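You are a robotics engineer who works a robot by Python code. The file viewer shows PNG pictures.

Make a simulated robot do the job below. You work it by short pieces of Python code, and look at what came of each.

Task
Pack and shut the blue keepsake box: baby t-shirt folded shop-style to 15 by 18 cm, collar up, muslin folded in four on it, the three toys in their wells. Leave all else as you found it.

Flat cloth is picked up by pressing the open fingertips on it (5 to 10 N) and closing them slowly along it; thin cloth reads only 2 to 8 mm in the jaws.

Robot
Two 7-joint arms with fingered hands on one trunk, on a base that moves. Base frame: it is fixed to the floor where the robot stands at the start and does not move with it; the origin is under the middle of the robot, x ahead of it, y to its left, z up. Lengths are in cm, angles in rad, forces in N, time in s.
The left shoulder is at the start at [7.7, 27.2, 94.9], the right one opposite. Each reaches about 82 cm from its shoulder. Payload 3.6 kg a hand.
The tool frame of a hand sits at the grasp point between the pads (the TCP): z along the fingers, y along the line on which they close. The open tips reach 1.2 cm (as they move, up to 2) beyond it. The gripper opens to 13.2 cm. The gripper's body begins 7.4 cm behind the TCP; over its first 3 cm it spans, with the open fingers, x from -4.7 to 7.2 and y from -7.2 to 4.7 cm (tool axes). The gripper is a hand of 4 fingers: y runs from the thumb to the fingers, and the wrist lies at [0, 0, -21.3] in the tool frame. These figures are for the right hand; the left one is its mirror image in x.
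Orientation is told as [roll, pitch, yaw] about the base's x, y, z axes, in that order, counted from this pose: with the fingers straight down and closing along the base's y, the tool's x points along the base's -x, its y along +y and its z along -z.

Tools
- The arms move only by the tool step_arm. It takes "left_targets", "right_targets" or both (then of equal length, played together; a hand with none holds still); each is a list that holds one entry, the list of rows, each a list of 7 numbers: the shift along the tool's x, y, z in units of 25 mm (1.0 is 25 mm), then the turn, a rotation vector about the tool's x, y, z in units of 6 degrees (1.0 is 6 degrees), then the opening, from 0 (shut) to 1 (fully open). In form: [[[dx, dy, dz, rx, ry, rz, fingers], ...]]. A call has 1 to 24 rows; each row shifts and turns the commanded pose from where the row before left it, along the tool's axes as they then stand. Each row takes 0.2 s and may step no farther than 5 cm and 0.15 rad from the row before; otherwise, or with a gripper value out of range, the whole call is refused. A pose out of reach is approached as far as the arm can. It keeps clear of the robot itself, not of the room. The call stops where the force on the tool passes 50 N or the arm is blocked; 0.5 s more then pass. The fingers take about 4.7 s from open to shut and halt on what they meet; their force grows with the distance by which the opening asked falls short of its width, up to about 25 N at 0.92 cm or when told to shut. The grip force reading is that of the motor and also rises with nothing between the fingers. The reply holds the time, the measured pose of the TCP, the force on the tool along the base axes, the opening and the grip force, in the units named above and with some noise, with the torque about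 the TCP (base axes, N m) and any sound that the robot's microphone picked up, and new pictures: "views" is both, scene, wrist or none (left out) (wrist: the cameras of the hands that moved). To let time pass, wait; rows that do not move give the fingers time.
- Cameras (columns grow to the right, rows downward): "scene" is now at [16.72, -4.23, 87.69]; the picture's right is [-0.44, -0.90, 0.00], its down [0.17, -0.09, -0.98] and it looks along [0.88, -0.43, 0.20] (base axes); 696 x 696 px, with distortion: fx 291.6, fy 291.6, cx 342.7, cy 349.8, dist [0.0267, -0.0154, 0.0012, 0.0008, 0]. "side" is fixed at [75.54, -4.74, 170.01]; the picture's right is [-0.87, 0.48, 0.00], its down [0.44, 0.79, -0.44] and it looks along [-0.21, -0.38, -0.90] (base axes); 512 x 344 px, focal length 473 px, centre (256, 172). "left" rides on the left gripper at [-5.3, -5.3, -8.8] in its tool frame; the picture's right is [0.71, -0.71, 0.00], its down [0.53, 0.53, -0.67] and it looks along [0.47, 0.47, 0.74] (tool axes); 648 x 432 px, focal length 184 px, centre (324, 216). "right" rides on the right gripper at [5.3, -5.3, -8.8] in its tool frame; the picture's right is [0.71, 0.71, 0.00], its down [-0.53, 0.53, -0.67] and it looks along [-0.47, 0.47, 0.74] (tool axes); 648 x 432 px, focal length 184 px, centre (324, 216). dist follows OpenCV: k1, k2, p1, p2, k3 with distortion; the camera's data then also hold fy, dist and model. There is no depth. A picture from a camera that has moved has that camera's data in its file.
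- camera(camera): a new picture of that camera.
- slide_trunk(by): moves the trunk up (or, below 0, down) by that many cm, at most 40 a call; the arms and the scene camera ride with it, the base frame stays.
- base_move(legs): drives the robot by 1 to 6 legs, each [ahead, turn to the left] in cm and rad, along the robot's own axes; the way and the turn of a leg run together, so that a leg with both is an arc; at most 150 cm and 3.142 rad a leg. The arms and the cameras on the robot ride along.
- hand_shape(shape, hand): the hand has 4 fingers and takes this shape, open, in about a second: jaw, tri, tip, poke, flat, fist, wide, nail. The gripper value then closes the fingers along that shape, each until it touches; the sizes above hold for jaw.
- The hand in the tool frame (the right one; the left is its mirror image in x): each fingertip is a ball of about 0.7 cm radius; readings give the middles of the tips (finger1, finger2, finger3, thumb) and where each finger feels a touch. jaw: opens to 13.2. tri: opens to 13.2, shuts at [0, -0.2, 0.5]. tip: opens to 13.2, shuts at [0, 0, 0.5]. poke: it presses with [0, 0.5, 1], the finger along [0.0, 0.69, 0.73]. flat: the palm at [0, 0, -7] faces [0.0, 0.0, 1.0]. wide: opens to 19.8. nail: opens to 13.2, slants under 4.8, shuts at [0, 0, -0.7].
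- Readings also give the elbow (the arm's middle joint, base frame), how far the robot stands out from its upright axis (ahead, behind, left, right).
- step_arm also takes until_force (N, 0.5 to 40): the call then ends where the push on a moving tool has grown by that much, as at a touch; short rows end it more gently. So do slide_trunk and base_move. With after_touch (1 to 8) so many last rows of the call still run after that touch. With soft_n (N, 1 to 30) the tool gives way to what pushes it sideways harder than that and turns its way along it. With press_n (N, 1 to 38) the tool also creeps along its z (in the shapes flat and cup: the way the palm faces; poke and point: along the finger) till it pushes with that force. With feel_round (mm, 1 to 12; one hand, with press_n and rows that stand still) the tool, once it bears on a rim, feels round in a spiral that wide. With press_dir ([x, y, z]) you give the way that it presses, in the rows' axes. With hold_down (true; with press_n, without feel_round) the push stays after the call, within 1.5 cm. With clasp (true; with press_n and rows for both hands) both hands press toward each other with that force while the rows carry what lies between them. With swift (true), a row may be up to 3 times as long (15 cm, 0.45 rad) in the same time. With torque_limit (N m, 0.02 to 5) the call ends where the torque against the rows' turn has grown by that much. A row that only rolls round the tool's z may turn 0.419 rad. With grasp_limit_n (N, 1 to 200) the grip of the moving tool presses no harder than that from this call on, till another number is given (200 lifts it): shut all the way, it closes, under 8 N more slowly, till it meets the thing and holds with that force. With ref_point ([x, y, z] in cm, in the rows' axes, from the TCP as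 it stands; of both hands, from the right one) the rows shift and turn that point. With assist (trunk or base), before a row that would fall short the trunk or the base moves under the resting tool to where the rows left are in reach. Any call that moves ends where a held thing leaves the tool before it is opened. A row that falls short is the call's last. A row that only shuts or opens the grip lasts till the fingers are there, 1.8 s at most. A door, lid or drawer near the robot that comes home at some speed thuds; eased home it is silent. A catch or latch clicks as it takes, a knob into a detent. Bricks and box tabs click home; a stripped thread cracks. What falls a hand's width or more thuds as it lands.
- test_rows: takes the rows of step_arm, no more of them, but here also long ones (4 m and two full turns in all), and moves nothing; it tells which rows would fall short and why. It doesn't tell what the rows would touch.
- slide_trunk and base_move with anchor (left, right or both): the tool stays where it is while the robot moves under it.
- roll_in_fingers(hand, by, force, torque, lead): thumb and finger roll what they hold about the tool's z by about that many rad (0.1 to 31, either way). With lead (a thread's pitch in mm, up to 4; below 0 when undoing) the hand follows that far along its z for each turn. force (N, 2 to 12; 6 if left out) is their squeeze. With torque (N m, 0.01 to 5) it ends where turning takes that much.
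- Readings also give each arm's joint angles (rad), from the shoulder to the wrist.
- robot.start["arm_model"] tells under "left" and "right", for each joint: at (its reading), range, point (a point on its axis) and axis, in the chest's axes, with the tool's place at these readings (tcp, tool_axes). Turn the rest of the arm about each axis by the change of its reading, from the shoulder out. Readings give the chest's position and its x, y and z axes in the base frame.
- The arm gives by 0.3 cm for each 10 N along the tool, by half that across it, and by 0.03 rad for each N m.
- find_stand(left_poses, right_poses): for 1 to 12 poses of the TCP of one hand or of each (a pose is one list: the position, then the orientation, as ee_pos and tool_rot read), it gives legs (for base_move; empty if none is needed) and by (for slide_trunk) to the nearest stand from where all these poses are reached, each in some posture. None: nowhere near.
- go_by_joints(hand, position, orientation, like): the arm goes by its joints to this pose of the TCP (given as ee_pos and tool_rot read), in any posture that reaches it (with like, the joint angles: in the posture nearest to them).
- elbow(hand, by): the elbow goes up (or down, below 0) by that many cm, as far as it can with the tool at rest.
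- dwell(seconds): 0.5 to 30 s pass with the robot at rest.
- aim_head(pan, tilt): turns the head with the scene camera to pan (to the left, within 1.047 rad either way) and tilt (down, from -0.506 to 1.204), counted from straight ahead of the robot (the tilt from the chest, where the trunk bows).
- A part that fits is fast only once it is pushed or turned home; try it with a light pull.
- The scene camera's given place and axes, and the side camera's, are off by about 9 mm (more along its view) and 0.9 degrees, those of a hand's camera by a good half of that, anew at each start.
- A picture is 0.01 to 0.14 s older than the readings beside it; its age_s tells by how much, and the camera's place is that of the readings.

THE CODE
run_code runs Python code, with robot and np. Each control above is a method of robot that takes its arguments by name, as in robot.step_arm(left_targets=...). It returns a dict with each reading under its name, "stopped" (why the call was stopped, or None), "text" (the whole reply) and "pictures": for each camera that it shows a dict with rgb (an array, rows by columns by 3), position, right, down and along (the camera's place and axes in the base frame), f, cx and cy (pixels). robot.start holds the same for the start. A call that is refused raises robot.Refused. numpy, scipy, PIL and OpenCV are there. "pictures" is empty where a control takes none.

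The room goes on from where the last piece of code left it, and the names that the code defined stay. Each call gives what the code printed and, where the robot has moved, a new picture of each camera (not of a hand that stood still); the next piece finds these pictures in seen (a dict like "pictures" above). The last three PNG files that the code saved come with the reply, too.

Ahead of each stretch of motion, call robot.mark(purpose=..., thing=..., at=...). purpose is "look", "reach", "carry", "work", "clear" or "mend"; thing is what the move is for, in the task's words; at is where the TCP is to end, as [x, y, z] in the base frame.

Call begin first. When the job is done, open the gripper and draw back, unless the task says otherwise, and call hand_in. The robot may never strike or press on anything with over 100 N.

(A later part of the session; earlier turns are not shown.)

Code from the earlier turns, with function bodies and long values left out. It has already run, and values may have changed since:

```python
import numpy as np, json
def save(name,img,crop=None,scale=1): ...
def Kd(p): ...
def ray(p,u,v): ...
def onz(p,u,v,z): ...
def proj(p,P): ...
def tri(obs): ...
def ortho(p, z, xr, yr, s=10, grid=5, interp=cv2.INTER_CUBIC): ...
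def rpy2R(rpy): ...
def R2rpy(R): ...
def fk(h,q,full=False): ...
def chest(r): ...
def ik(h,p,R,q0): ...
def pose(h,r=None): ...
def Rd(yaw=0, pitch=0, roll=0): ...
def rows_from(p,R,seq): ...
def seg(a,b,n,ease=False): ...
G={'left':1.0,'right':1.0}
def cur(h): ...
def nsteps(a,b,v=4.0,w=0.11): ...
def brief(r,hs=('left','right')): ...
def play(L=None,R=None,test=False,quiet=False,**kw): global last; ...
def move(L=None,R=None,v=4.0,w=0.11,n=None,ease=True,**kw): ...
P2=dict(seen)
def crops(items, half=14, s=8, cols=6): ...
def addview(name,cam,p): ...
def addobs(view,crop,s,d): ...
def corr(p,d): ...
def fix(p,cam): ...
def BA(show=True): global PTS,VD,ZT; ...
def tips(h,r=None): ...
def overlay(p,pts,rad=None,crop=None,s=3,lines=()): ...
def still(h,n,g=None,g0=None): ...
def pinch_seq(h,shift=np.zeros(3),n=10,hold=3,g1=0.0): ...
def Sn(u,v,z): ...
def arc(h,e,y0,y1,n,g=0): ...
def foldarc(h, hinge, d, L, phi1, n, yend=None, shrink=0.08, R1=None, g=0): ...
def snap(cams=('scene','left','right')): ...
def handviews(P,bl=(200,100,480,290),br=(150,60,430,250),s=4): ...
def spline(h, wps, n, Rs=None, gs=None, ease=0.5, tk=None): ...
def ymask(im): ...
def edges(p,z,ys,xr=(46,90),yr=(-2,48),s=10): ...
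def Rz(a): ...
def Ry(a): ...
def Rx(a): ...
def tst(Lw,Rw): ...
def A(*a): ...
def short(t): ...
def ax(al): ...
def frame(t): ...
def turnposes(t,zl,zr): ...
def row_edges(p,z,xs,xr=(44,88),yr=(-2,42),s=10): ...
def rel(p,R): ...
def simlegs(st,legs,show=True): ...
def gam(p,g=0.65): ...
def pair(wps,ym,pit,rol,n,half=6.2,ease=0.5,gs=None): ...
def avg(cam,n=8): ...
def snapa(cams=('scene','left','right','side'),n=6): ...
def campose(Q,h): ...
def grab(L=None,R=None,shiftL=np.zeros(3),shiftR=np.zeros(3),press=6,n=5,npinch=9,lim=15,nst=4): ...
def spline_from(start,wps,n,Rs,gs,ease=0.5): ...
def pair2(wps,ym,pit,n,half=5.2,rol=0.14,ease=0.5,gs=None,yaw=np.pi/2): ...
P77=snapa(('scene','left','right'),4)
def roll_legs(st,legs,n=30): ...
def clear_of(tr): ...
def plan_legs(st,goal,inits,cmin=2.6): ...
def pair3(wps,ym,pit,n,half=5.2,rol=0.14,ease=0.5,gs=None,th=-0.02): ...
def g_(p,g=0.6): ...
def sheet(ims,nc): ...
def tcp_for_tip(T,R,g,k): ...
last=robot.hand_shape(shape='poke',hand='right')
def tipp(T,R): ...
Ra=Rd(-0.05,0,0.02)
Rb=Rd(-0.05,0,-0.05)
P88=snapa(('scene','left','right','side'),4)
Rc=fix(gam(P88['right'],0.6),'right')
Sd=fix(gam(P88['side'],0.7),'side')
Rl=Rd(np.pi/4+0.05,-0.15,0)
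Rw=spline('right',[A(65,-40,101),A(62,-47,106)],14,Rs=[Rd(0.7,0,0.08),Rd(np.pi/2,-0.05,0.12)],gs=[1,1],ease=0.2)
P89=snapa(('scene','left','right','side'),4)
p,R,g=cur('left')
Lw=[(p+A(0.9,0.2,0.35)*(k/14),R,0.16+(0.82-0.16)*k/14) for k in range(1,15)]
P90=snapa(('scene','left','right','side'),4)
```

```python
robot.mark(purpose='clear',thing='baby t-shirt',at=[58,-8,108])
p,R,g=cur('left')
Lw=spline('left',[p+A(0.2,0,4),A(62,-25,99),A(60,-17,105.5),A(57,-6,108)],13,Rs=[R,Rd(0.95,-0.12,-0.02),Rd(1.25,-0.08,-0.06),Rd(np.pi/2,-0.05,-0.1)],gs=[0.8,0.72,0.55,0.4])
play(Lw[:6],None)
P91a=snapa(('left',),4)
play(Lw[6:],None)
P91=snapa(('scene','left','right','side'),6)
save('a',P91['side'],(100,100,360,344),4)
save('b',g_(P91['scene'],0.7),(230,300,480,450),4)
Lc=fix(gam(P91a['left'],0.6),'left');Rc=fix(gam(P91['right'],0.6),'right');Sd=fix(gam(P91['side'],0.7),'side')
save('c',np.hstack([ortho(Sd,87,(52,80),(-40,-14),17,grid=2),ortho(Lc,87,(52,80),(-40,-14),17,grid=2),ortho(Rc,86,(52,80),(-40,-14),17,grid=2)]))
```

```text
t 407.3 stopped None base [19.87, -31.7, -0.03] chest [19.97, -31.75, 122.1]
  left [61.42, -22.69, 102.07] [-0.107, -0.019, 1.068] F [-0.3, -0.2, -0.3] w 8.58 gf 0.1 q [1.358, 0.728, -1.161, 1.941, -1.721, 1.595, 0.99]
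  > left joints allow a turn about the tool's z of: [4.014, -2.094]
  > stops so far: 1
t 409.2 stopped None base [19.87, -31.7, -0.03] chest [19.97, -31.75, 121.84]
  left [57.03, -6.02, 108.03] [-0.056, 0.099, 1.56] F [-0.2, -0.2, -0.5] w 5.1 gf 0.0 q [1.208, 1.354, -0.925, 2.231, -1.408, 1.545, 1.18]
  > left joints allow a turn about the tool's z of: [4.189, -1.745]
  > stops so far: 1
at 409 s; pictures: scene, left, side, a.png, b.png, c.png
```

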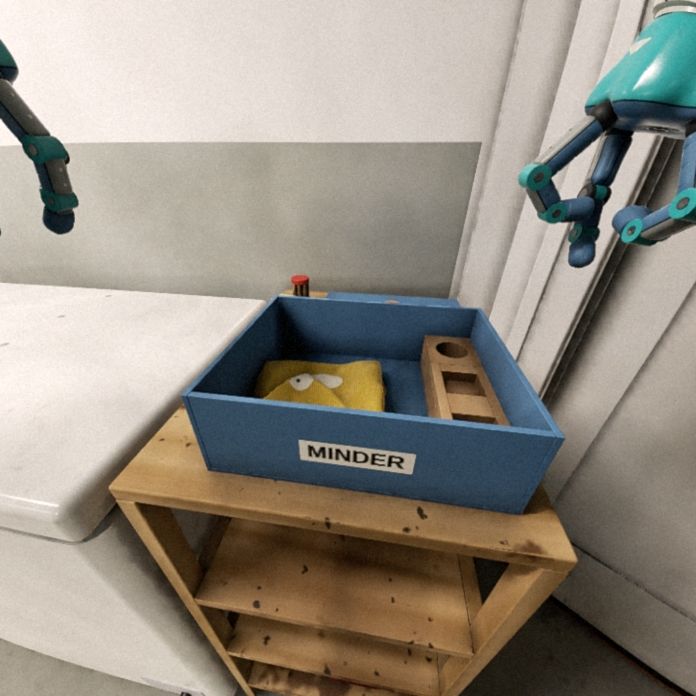

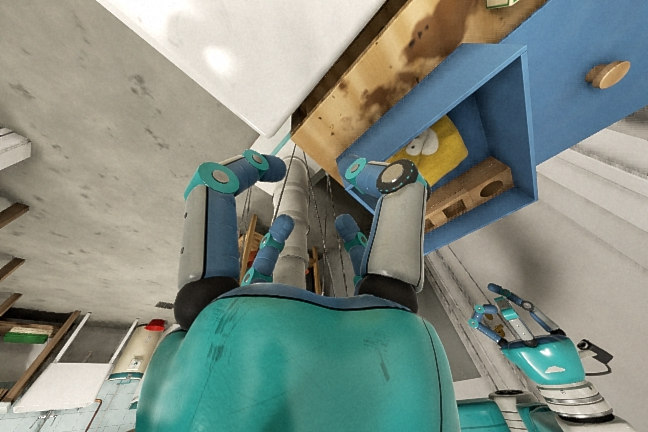

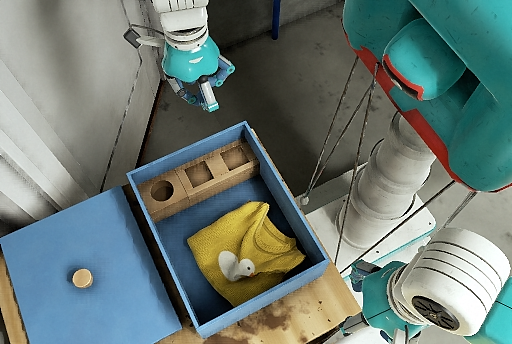

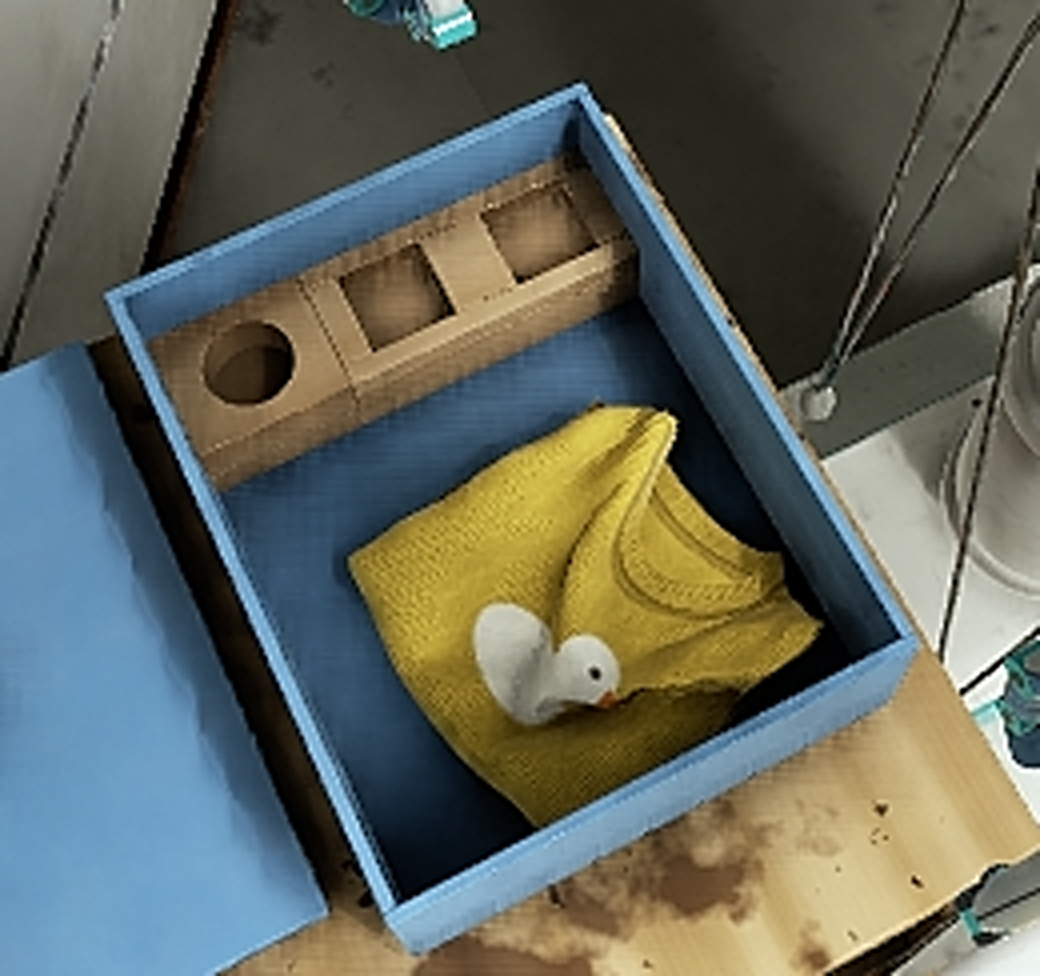

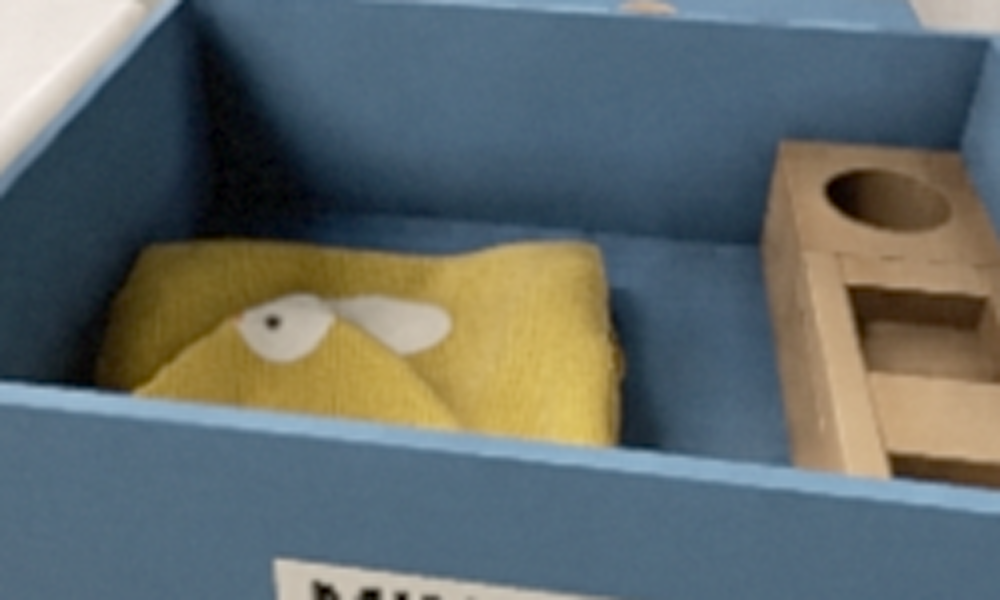

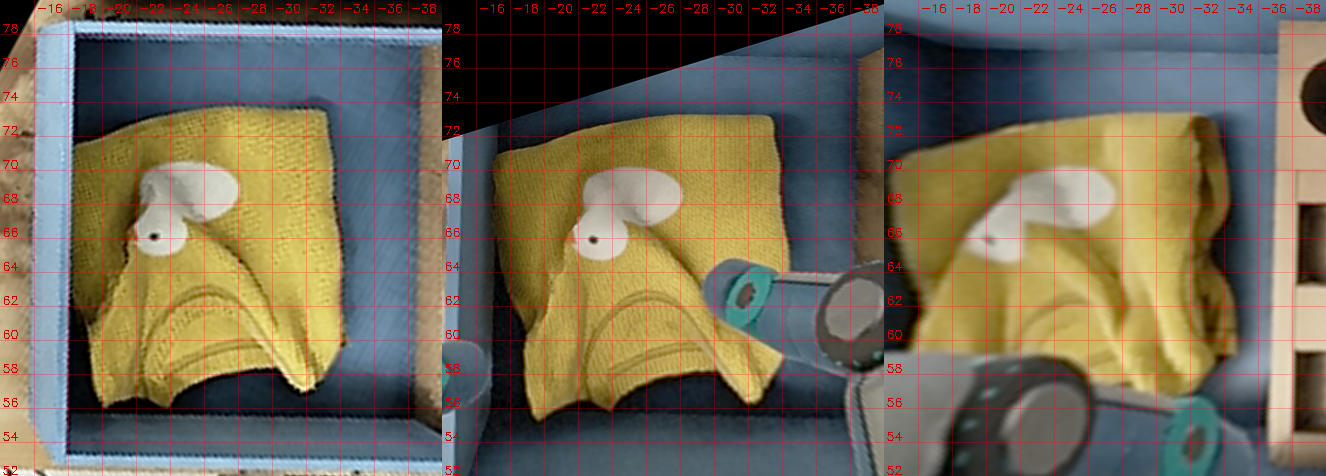

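```python
last=robot.hand_shape(shape='jaw',hand='right'); G['right']=1.0
def two_tip(T,R,g):
    r=0.7+6.6*g
    P=np.array([R@A(r,0,0.5),R@A(0,r,0.5),R@A(-r,0,0.5),R@A(0,-r,0.5)])
    o=np.argsort(P[:,1])[:2]
    return np.array(T,float)-P[o].mean(0)
y3=3*np.pi/4+0.02; g=0.74
Ra=Rd(y3,0,0.36);Rb=Rd(y3,0,0.38);Rc_=Rd(y3,0,0.5)
pa=two_tip((64.7,-36.0,93),Ra,g);pb=two_tip((64.7,-35.9,86.2),Rb,g);pc=two_tip((64.7,-31.7,86.2),Rc_,g)
print(pa,pb,pc,[ (pb+Rb@A(*v)).round(1) for v in [(5.6,0,0.5),(0,5.6,0.5),(-5.6,0,0.5),(0,-5.6,0.5),(5.3,-5.3,-8.8)]])
robot.mark(purpose='reach',thing='baby t-shirt',at=pb.round(1).tolist())
Rw=spline('right',[A(64,-37,103),pa,pb],16,Rs=[Rd(2.1,-0.02,0.25),Ra,Rb],gs=[0.78,g,g])
Rw2=spline_from((pb,Rb,g),[pc],7,[Rc_],[g])
print(short(tst(None,Rw+Rw2)))
play(None,Rw)
P92=snapa(('scene','right','side'),3)
save('a',g_(P92['right'],0.6),None,1.6)
save('b',g_(P92['scene'],0.7),(230,250,530,450),3.5)
```

```text
[ 64.62 -32.48  94.86] [ 64.62 -32.42  88.13] [ 64.62 -28.48  88.53] [array([ 68.7, -35.8,  86.2]), array([ 60.7, -36. ,  86.2]), array([ 60.6, -28.6,  89.1]), array([ 68.5, -28.5,  89.2]), array([ 72.1, -35.5,  96.4])]
every row is in reach
t 413.7 stopped None base [19.87, -31.7, -0.03] chest [19.97, -31.75, 121.84]
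  right [64.69, -32.44, 88.11] [-0.274, -0.255, 2.41] F [-0.2, -0.2, -0.5] w 9.78 gf 0.0 q [1.164, 0.443, -1.269, 1.468, -1.763, 1.119, 0.351]
  > right joints allow a turn about the tool's z of: [3.142, -3.316]
  > stops so far: 1
at 414 s; pictures: scene, right, side, a.png, b.png
```

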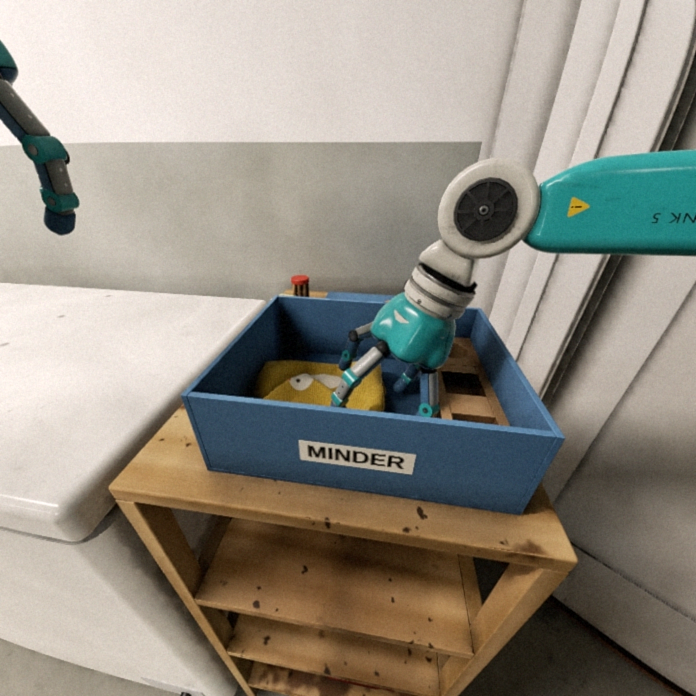

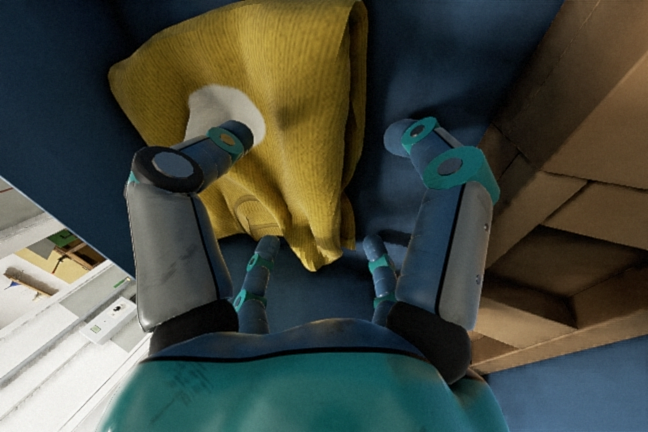

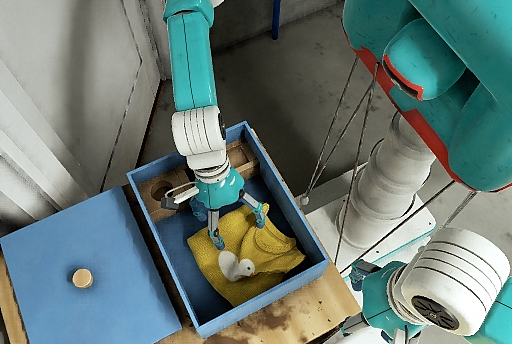

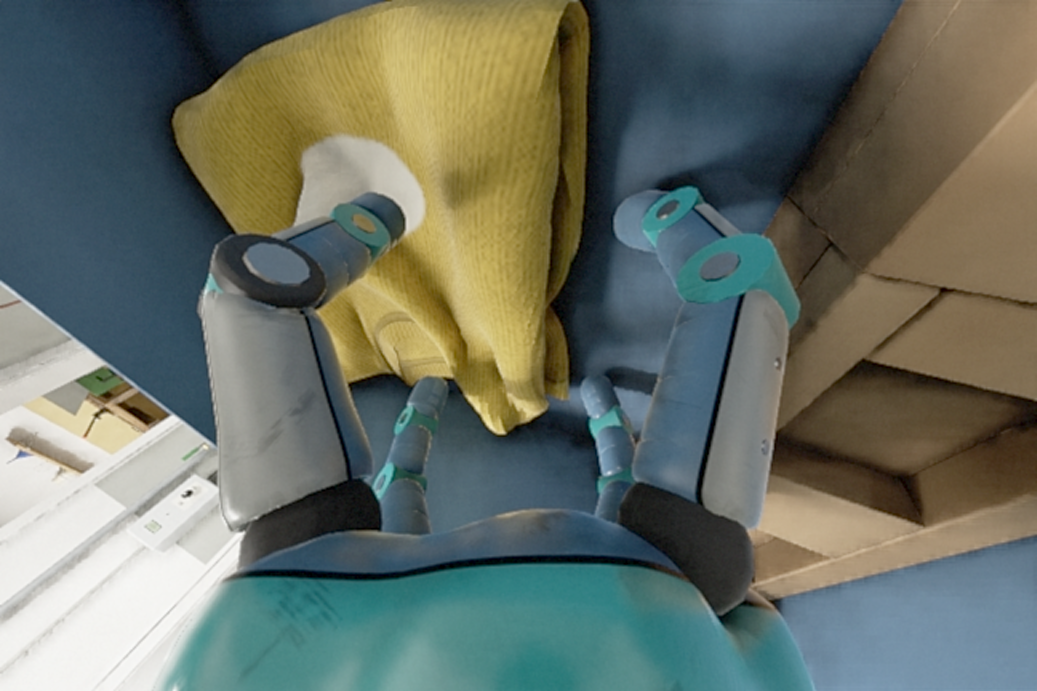

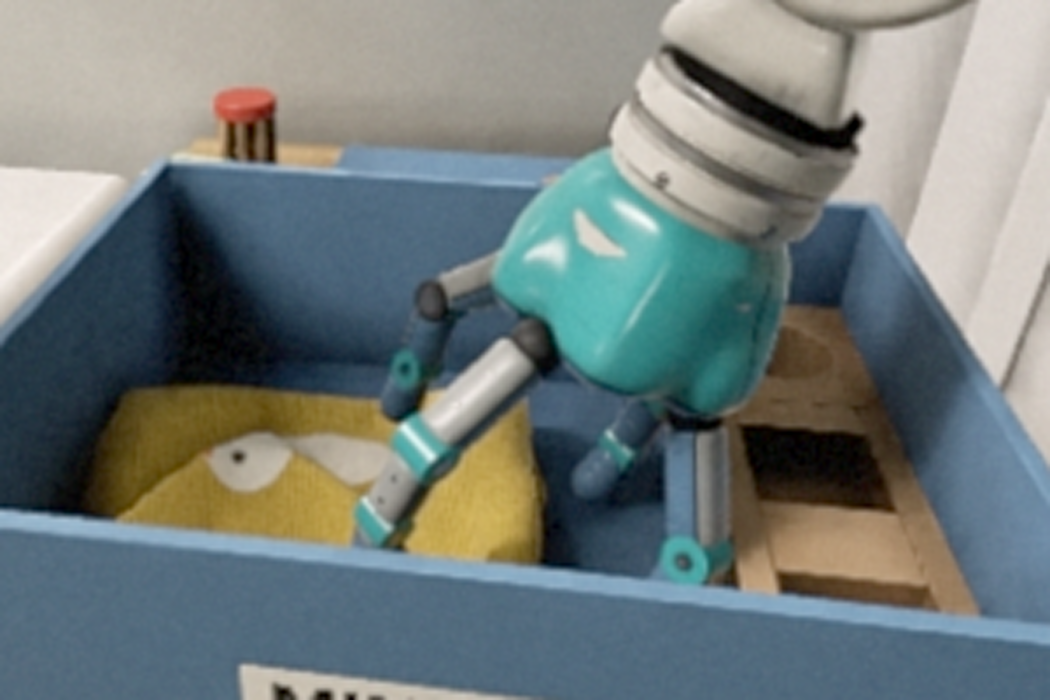

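```python
g=0.74
pc=two_tip((64.7,-31.9,86.2),Rc_,g)
robot.mark(purpose='work',thing='baby t-shirt',at=pc.round(1).tolist())
Rw=spline('right',[pc],8,Rs=[Rc_],gs=[g])
play(None,Rw)
P93a=snapa(('scene','right','side'),3)
robot.mark(purpose='clear',thing='baby t-shirt',at=[64,-40,104])
Rm=Rd(y3,0,0.42)
Rw=spline('right',[two_tip((64.7,-34.8,86.6),Rm,g),two_tip((64.7,-35.6,90),Ra,g),A(64,-35,99),A(63,-41,105)],12,Rs=[Rm,Ra,Rd(2.15,0,0.28),Rd(np.pi/2+0.2,-0.05,0.15)],gs=[g,g,0.66,0.5])
play(None,Rw)
P93=snapa(('scene','left','right','side'),6)
save('a',np.hstack([P93a['side']['rgb'][140:344,140:340],P93['side']['rgb'][140:344,140:340]]),None,3.2)
save('b',g_(P93['scene'],0.7),(230,300,480,450),4)
Rc=fix(gam(P93['right'],0.6),'right');Sd=fix(gam(P93['side'],0.7),'side')
save('c',np.hstack([ortho(Sd,87.5,(52,80),(-40,-14),20,grid=2),ortho(Rc,86,(52,80),(-40,-14),20,grid=2)]))
```

```text
t 415.6 stopped None base [19.87, -31.7, -0.03] chest [19.97, -31.75, 121.84]
  right [64.61, -28.7, 88.56] [-0.375, -0.34, 2.442] F [-0.3, -0.5, -0.6] w 9.78 gf 0.0 q [1.131, 0.391, -1.232, 1.429, -1.751, 1.03, 0.316]
  > right joints allow a turn about the tool's z of: [3.142, -3.316]
  > stops so far: 1
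t 418.5 stopped None base [19.87, -31.7, -0.03] chest [19.97, -31.75, 121.83]
  right [62.91, -41.1, 104.98] [-0.086, -0.14, 1.782] F [-0.3, 0.1, -0.9] w 6.54 gf 0.0 q [1.422, 0.728, -1.136, 1.813, -1.581, 1.504, 1.126]
  > right joints allow a turn about the tool's z of: [1.92, -4.014]
  > stops so far: 1
at 418 s; pictures: scene, right, side, a.png, b.png, c.png
```

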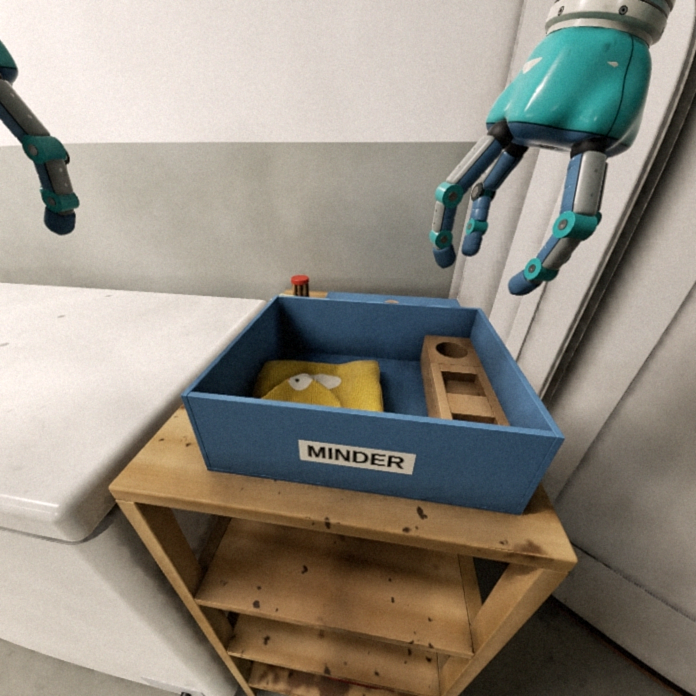

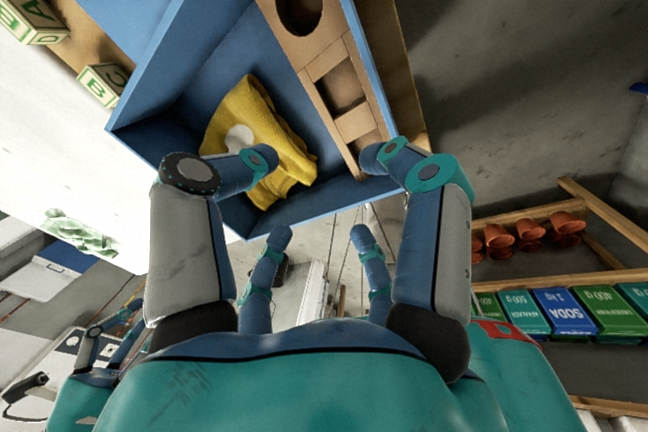

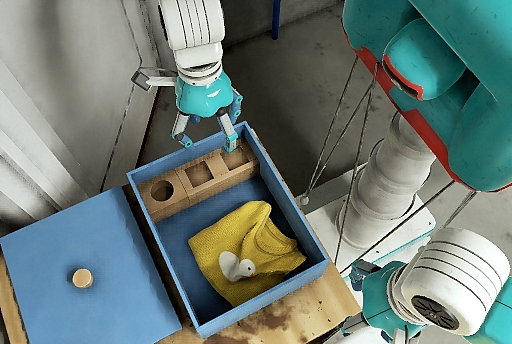

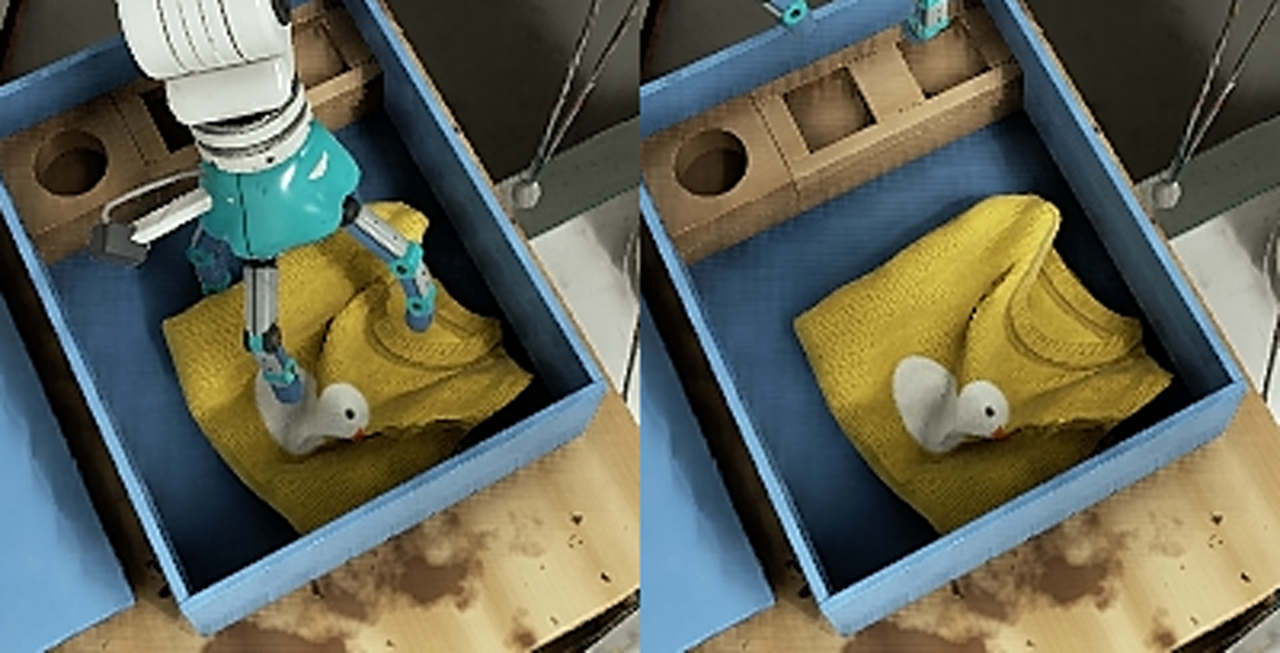

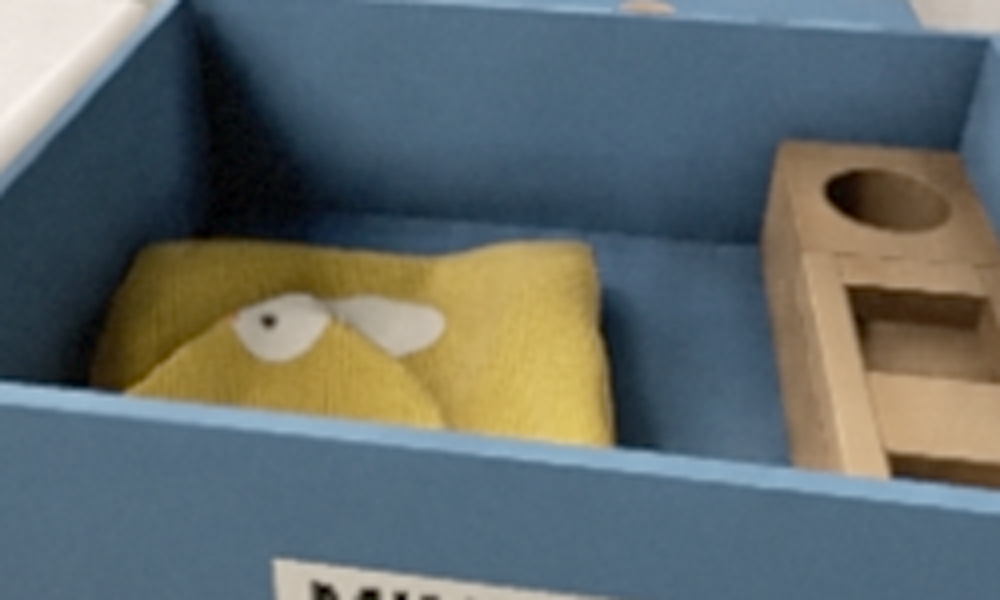

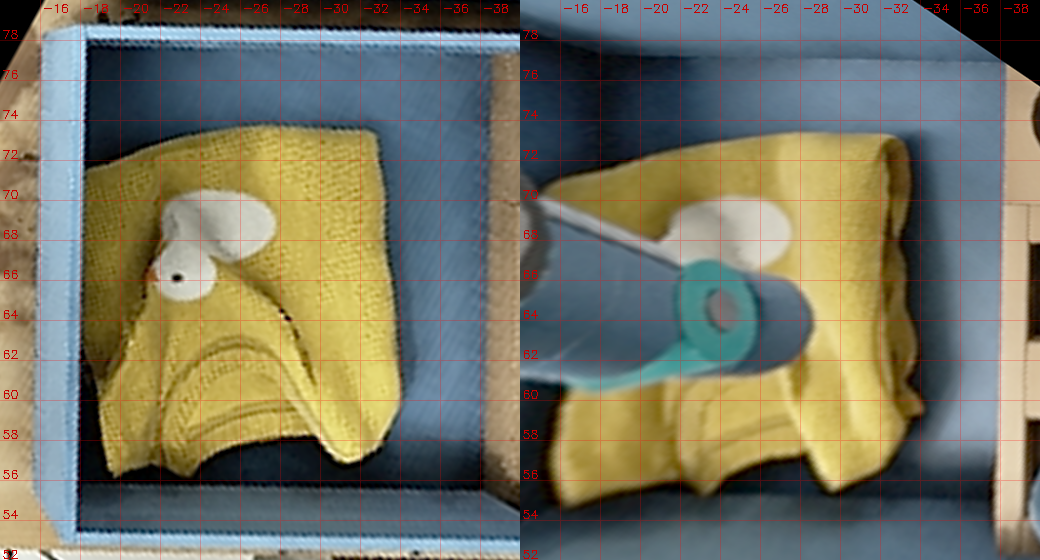

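```python
print([l for l in last['text'].split('\n') if l.startswith('stands') or 'elbow' in l])
a=ortho(fix(P77['scene'],'scene'),85.6,(50,100),(35,88),12)
b=ortho(fix(P2['scene'],'scene'),85.6,(50,100),(35,88),12)
save('a',np.hstack([a,b]))
save('b',P77['scene'],(0,280,240,420),5)
b=plan_legs((19.87,-31.69,-0.03),np.array([20.3,54,0]),[[[-12,1.4],[80,0],[12,-1.4]],[[-20,1.2],[80,0],[3,-1.0],[8,-0.2]]],cmin=3.5)
```

```text
['left_elbow: [42.41, 21.6, 126.29]', 'right_elbow: [52.0, -71.5, 123.31]', 'stands out: [52.0, 26.0, 60.0, 45.0]']
[[-17.89, 1.84], [66.73, -0.0], [48.01, -1.81]] end [20.19 53.96  0.  ] clear 3.6 cost 24.3 xmin -6.3
[[-17.58, 1.86], [48.66, -0.0], [34.1, -0.53], [29.77, -1.3]] end [20.3  53.98  0.  ] clear 3.5 cost 24.1 xmin -4.1
at 418 s; pictures: a.png, b.png
```

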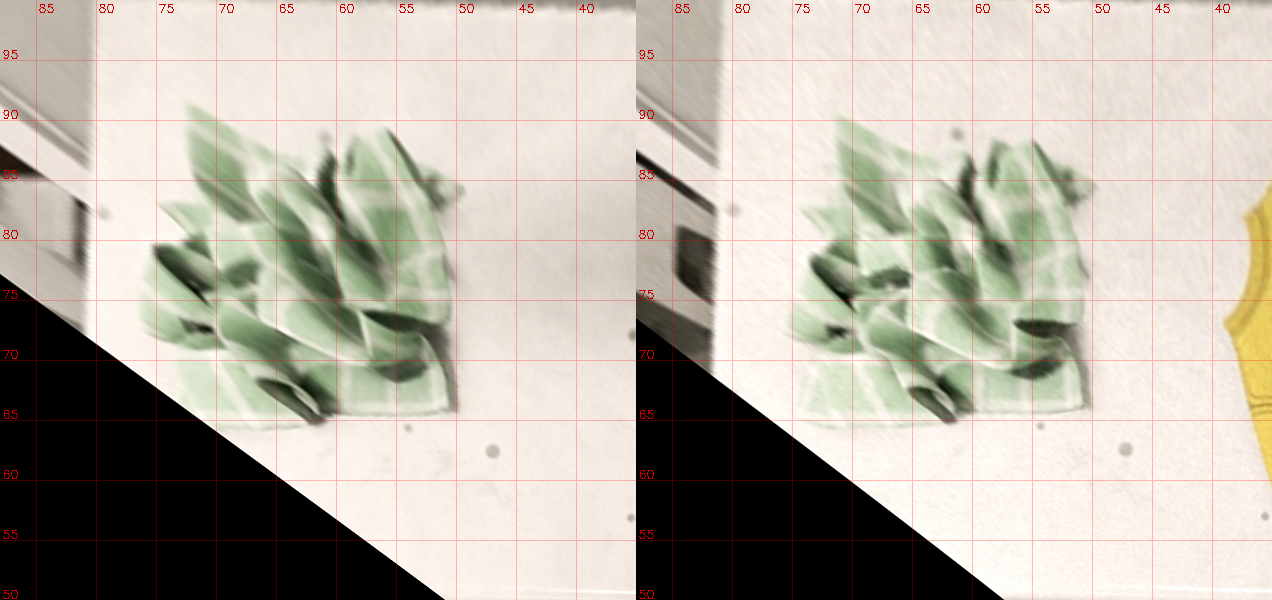

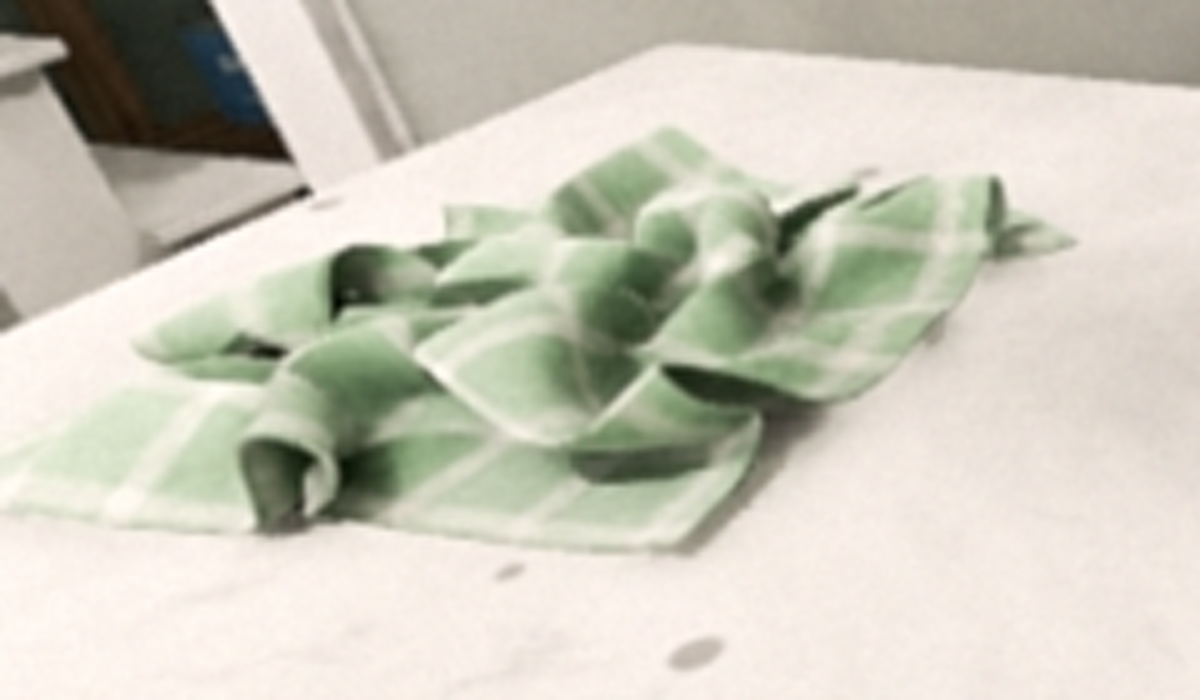

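```python
Sd=fix(P93['side'],'side'); print('pot shelf leg',onz(Sd,373,32,0).round(0))
for k in ('left','right'):
    p=fix(P93[k],k); print(k,p['position'])
a=ortho(fix(P93['left'],'left'),0,(-90,70),(-60,160),4,grid=20)
b=ortho(fix(P77['left'],'left'),0,(-90,70),(-60,160),4,grid=20)
save('a',a);save('b',b)
for legs in ([[-8,0.2],[-3,1.3],[78,0],[4,-1.1],[8,-0.37]],[[-14,1.5],[84,0],[11,-1.47]],[[-16,1.55],[84,0],[3,-0.9],[12,-0.62]]):
    tr=roll_legs((19.87,-31.69,-0.03),legs); c=clear_of(tr); print(tr[29::30].round(1).tolist(),[c[i:i+30].min().round(1) for i in range(0,len(c),30)])
```

```text
pot shelf leg [ -48. -112.    0.]
left [ 62.56  -0.01 117.49]
right [ 68.15 -46.69 113.49]
[[11.9, -32.2, 0.2], [10.0, -34.3, 1.5], [17.8, 43.3, 1.5], [20.1, 46.3, 0.4], [28.0, 47.8, 0.0]] [np.float64(6.1), np.float64(6.6), np.float64(5.3), np.float64(-4.2), np.float64(-3.6)]
[[10.3, -40.1, 1.5], [18.8, 43.5, 1.5], [26.2, 50.2, 0.0]] [np.float64(3.4), np.float64(4.4), np.float64(-6.7)]
[[9.2, -41.5, 1.5], [13.5, 42.4, 1.5], [14.9, 45.0, 0.6], [26.2, 48.6, 0.0]] [np.float64(3.9), np.float64(10.7), np.float64(0.2), np.float64(-2.1)]
at 418 s; pictures: a.png, b.png
```

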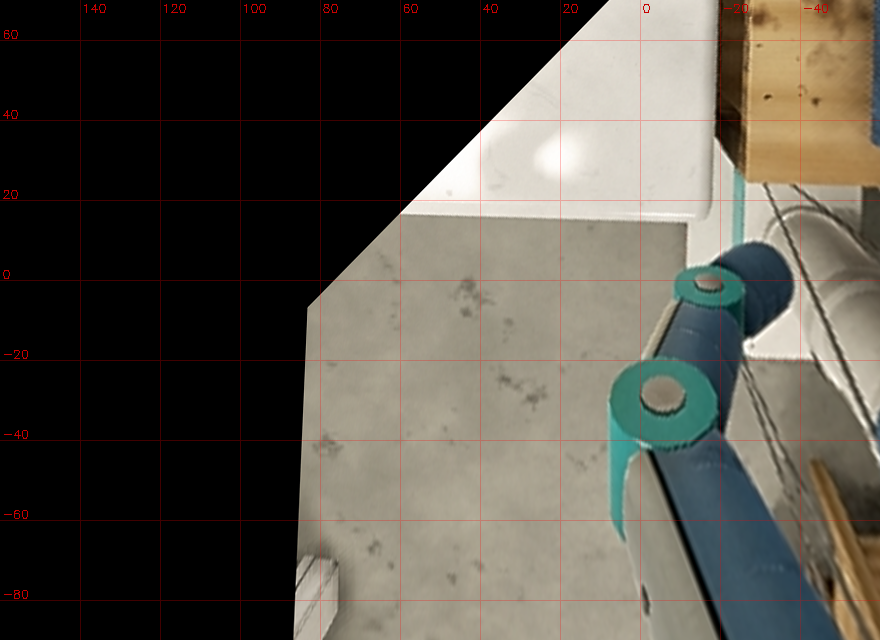

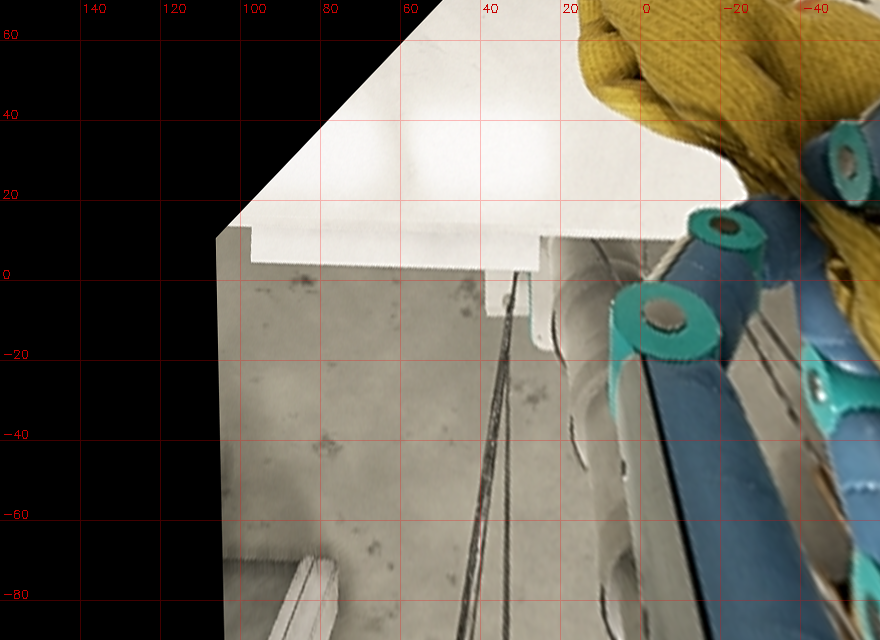

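```python
legs=[[-16,1.65],[92,0],[4,-0.95],[15,-0.67]]
tr=roll_legs((19.87,-31.69,-0.03),legs); c=clear_of(tr); print(tr[29::30].round(2).tolist(),[c[i:i+30].min().round(1) for i in range(0,len(c),30)])
legs=[[-16,1.66],[88,0],[4,-1.05],[14,-0.58]]
tr=roll_legs((19.87,-31.69,-0.03),legs); c=clear_of(tr); print(tr[29::30].round(2).tolist(),[c[i:i+30].min().round(1) for i in range(0,len(c),30)])
assert c.min()>3.3
robot.mark(purpose='reach',thing='muslin',at=[62,54,106])
last=robot.base_move(legs=legs); brief(last)
P94=snapa(('scene','left','right'),4)
save('a',P94['scene'],None,1.4)
```

```text
[[9.89, -41.86, 1.62], [5.37, 50.03, 1.62], [6.96, 53.54, 0.67], [20.86, 58.38, -0.0]] [np.float64(3.6), np.float64(17.4), np.float64(8.0), np.float64(3.6)]
[[9.96, -41.9, 1.63], [4.75, 45.95, 1.63], [6.47, 49.36, 0.58], [19.69, 53.31, -0.0]] [np.float64(3.6), np.float64(17.5), np.float64(8.8), np.float64(4.8)]
t 432.1 stopped None base [22.29, 57.02, -0.034] chest [22.4, 56.88, 121.83]
  left [59.5, 82.35, 108.09] [-0.056, 0.099, 1.555] F [0.1, 0.0, -0.4] w 5.28 gf 0.1 q [1.21, 1.349, -0.923, 2.231, -1.408, 1.548, 1.183]
  right [65.28, 47.3, 105.0] [-0.087, -0.139, 1.773] F [0.0, -0.1, -0.8] w 6.56 gf 0.1 q [1.421, 0.731, -1.136, 1.817, -1.581, 1.504, 1.131]
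  > stops so far: 1
at 432 s; pictures: scene, right, left, side, a.png
```

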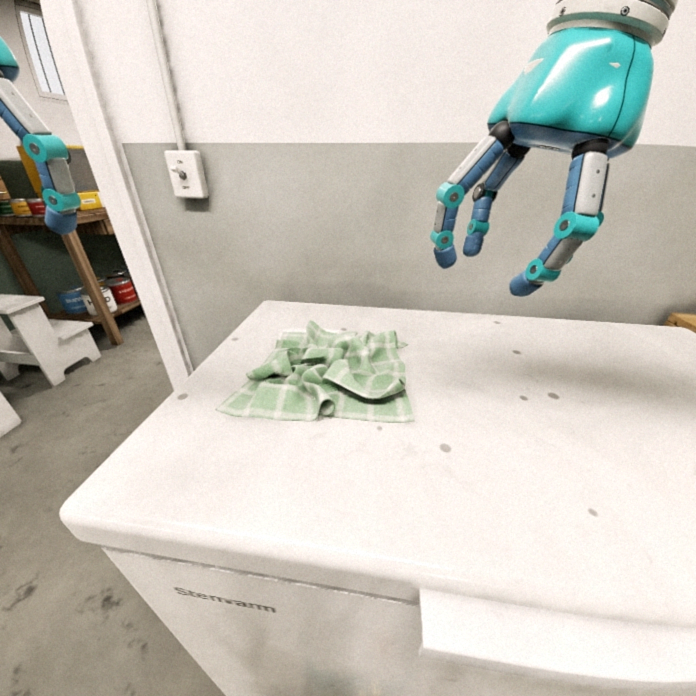

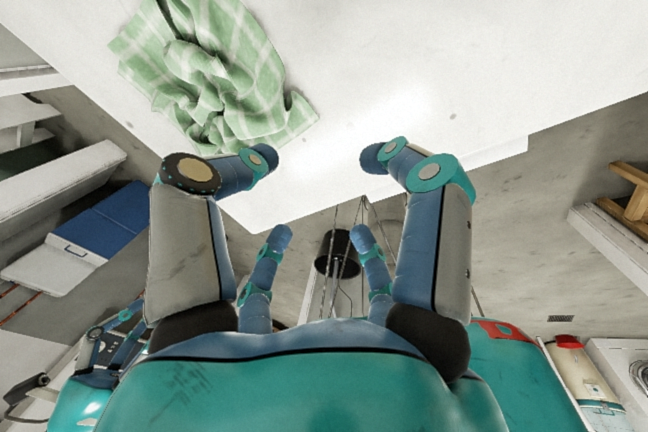

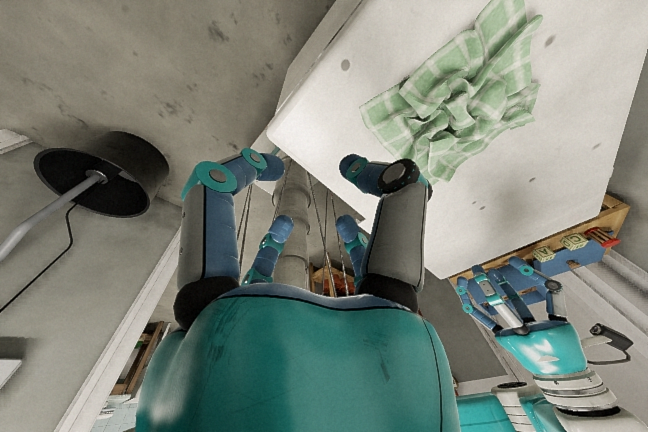

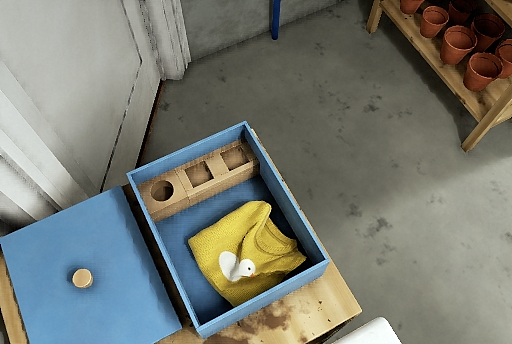

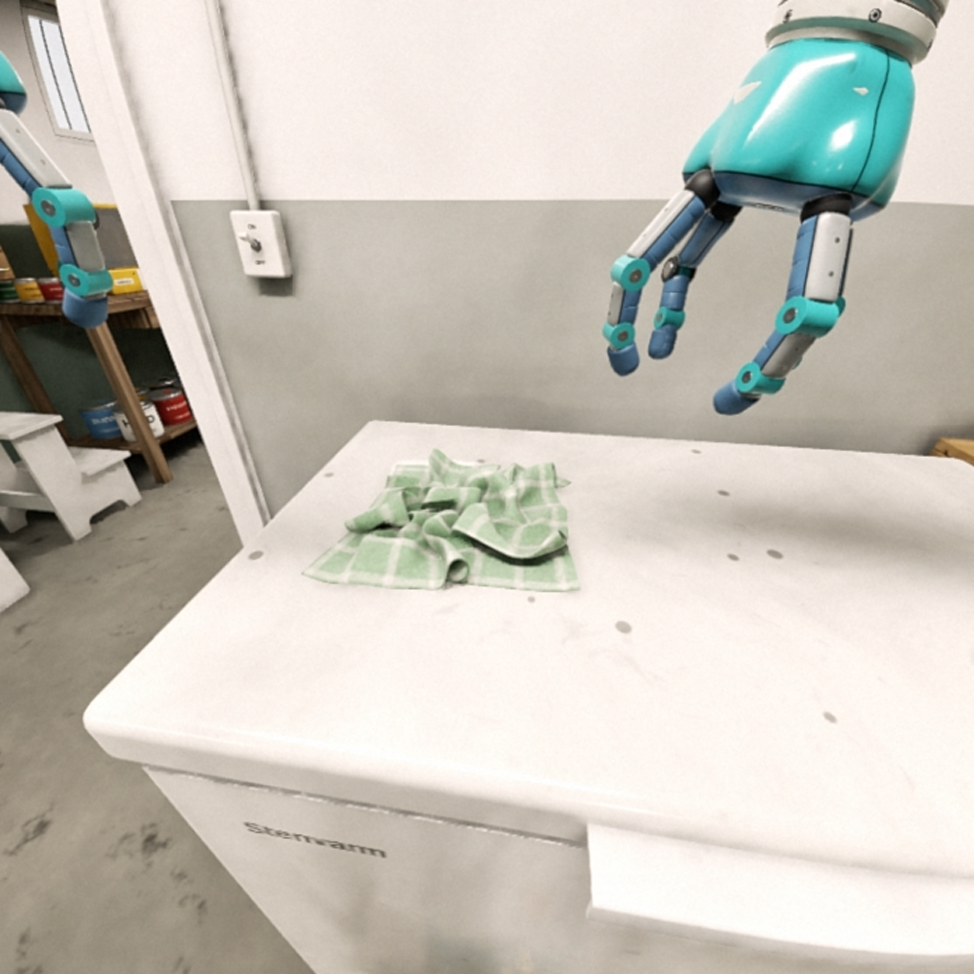

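```python
S=fix(P94['scene'],'scene');Lc=fix(P94['left'],'left');Rc=fix(P94['right'],'right')
print('L',tri([(S,216,410),(Lc,359,108)]),onz(S,216,410,85.2),onz(Lc,359,108,85.2))
print('R',tri([(S,415,421),(Rc,319,117)]),onz(S,415,421,85.2),onz(Rc,319,117,85.2))
save('a',np.hstack([ortho(gam(p,1.6),85.3,(58,94),(45,81),13,grid=2) for p in (S,Lc,Rc)]))
```

```text
L (array([65.72, 75.87, 84.85]), [0.03, 0.03]) [65.34 75.63 85.2 ] [65.74 75.98 85.2 ]
R (array([66.6 , 50.89, 85.04]), [0.03, 0.03]) [66.45 50.95 85.2 ] [66.61 50.82 85.2 ]
at 432 s; pictures: a.png
```

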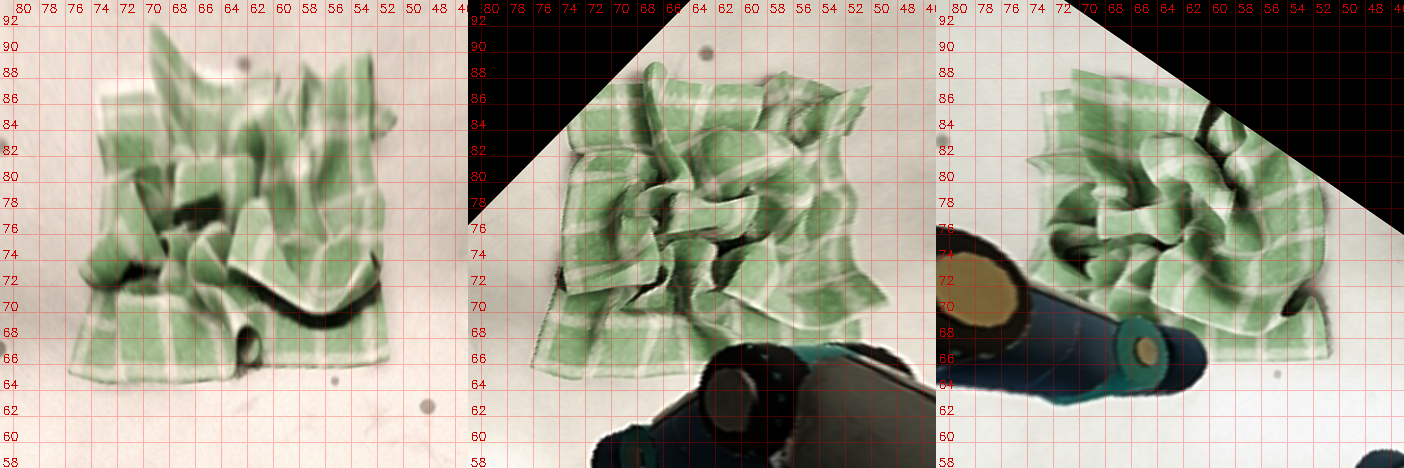

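```python
yl=np.pi/2; RL=Rd(yl,0,0); RR=Rd(np.pi/2,0,0)
pL=A(67.0,74.3,88.5); pR=A(67.4,52.2,88.5)
robot.mark(purpose='reach',thing='muslin',at=[67.2,63.2,86.3])
Lw=spline('left',[pL+A(-1.2,1,6),pL],10,Rs=[RL,RL],gs=[0.27,0.25])
Rw=spline('right',[pR+A(-1.8,-0.8,6),pR+A(-0.7,0,0)],10,Rs=[RR,RR],gs=[0.24,0.21])
print(short(tst(Lw,Rw)))
play(Lw,Rw)
P95=snapa(('scene','left','right'),4)
save('a',P95['scene'],(180,280,480,460),4)
save('b',handviews(P95,(180,60,480,290),(170,60,470,290),3))
```

```text
every row is in reach
t 434.6 stopped None base [22.29, 57.02, -0.034] chest [22.5, 56.91, 121.84]
  left [67.02, 74.32, 88.4] [0.002, 0.0, 1.573] F [-0.1, -0.1, 0.0] w 3.28 gf 0.1 q [1.091, 0.803, -1.244, 1.742, -1.855, 1.435, 1.18]
  right [66.78, 52.17, 88.45] [0.0, 0.0, 1.574] F [0.1, 0.0, -0.8] w 2.68 gf 0.1 q [1.3, 0.377, -1.381, 1.424, -1.796, 1.4, 1.265]
  > left joints allow a turn about the tool's z of: [4.189, -2.094]
  > right joints allow a turn about the tool's z of: [1.745, -4.189]
  > stops so far: 1
at 435 s; pictures: scene, right, left, side, a.png, b.png
```

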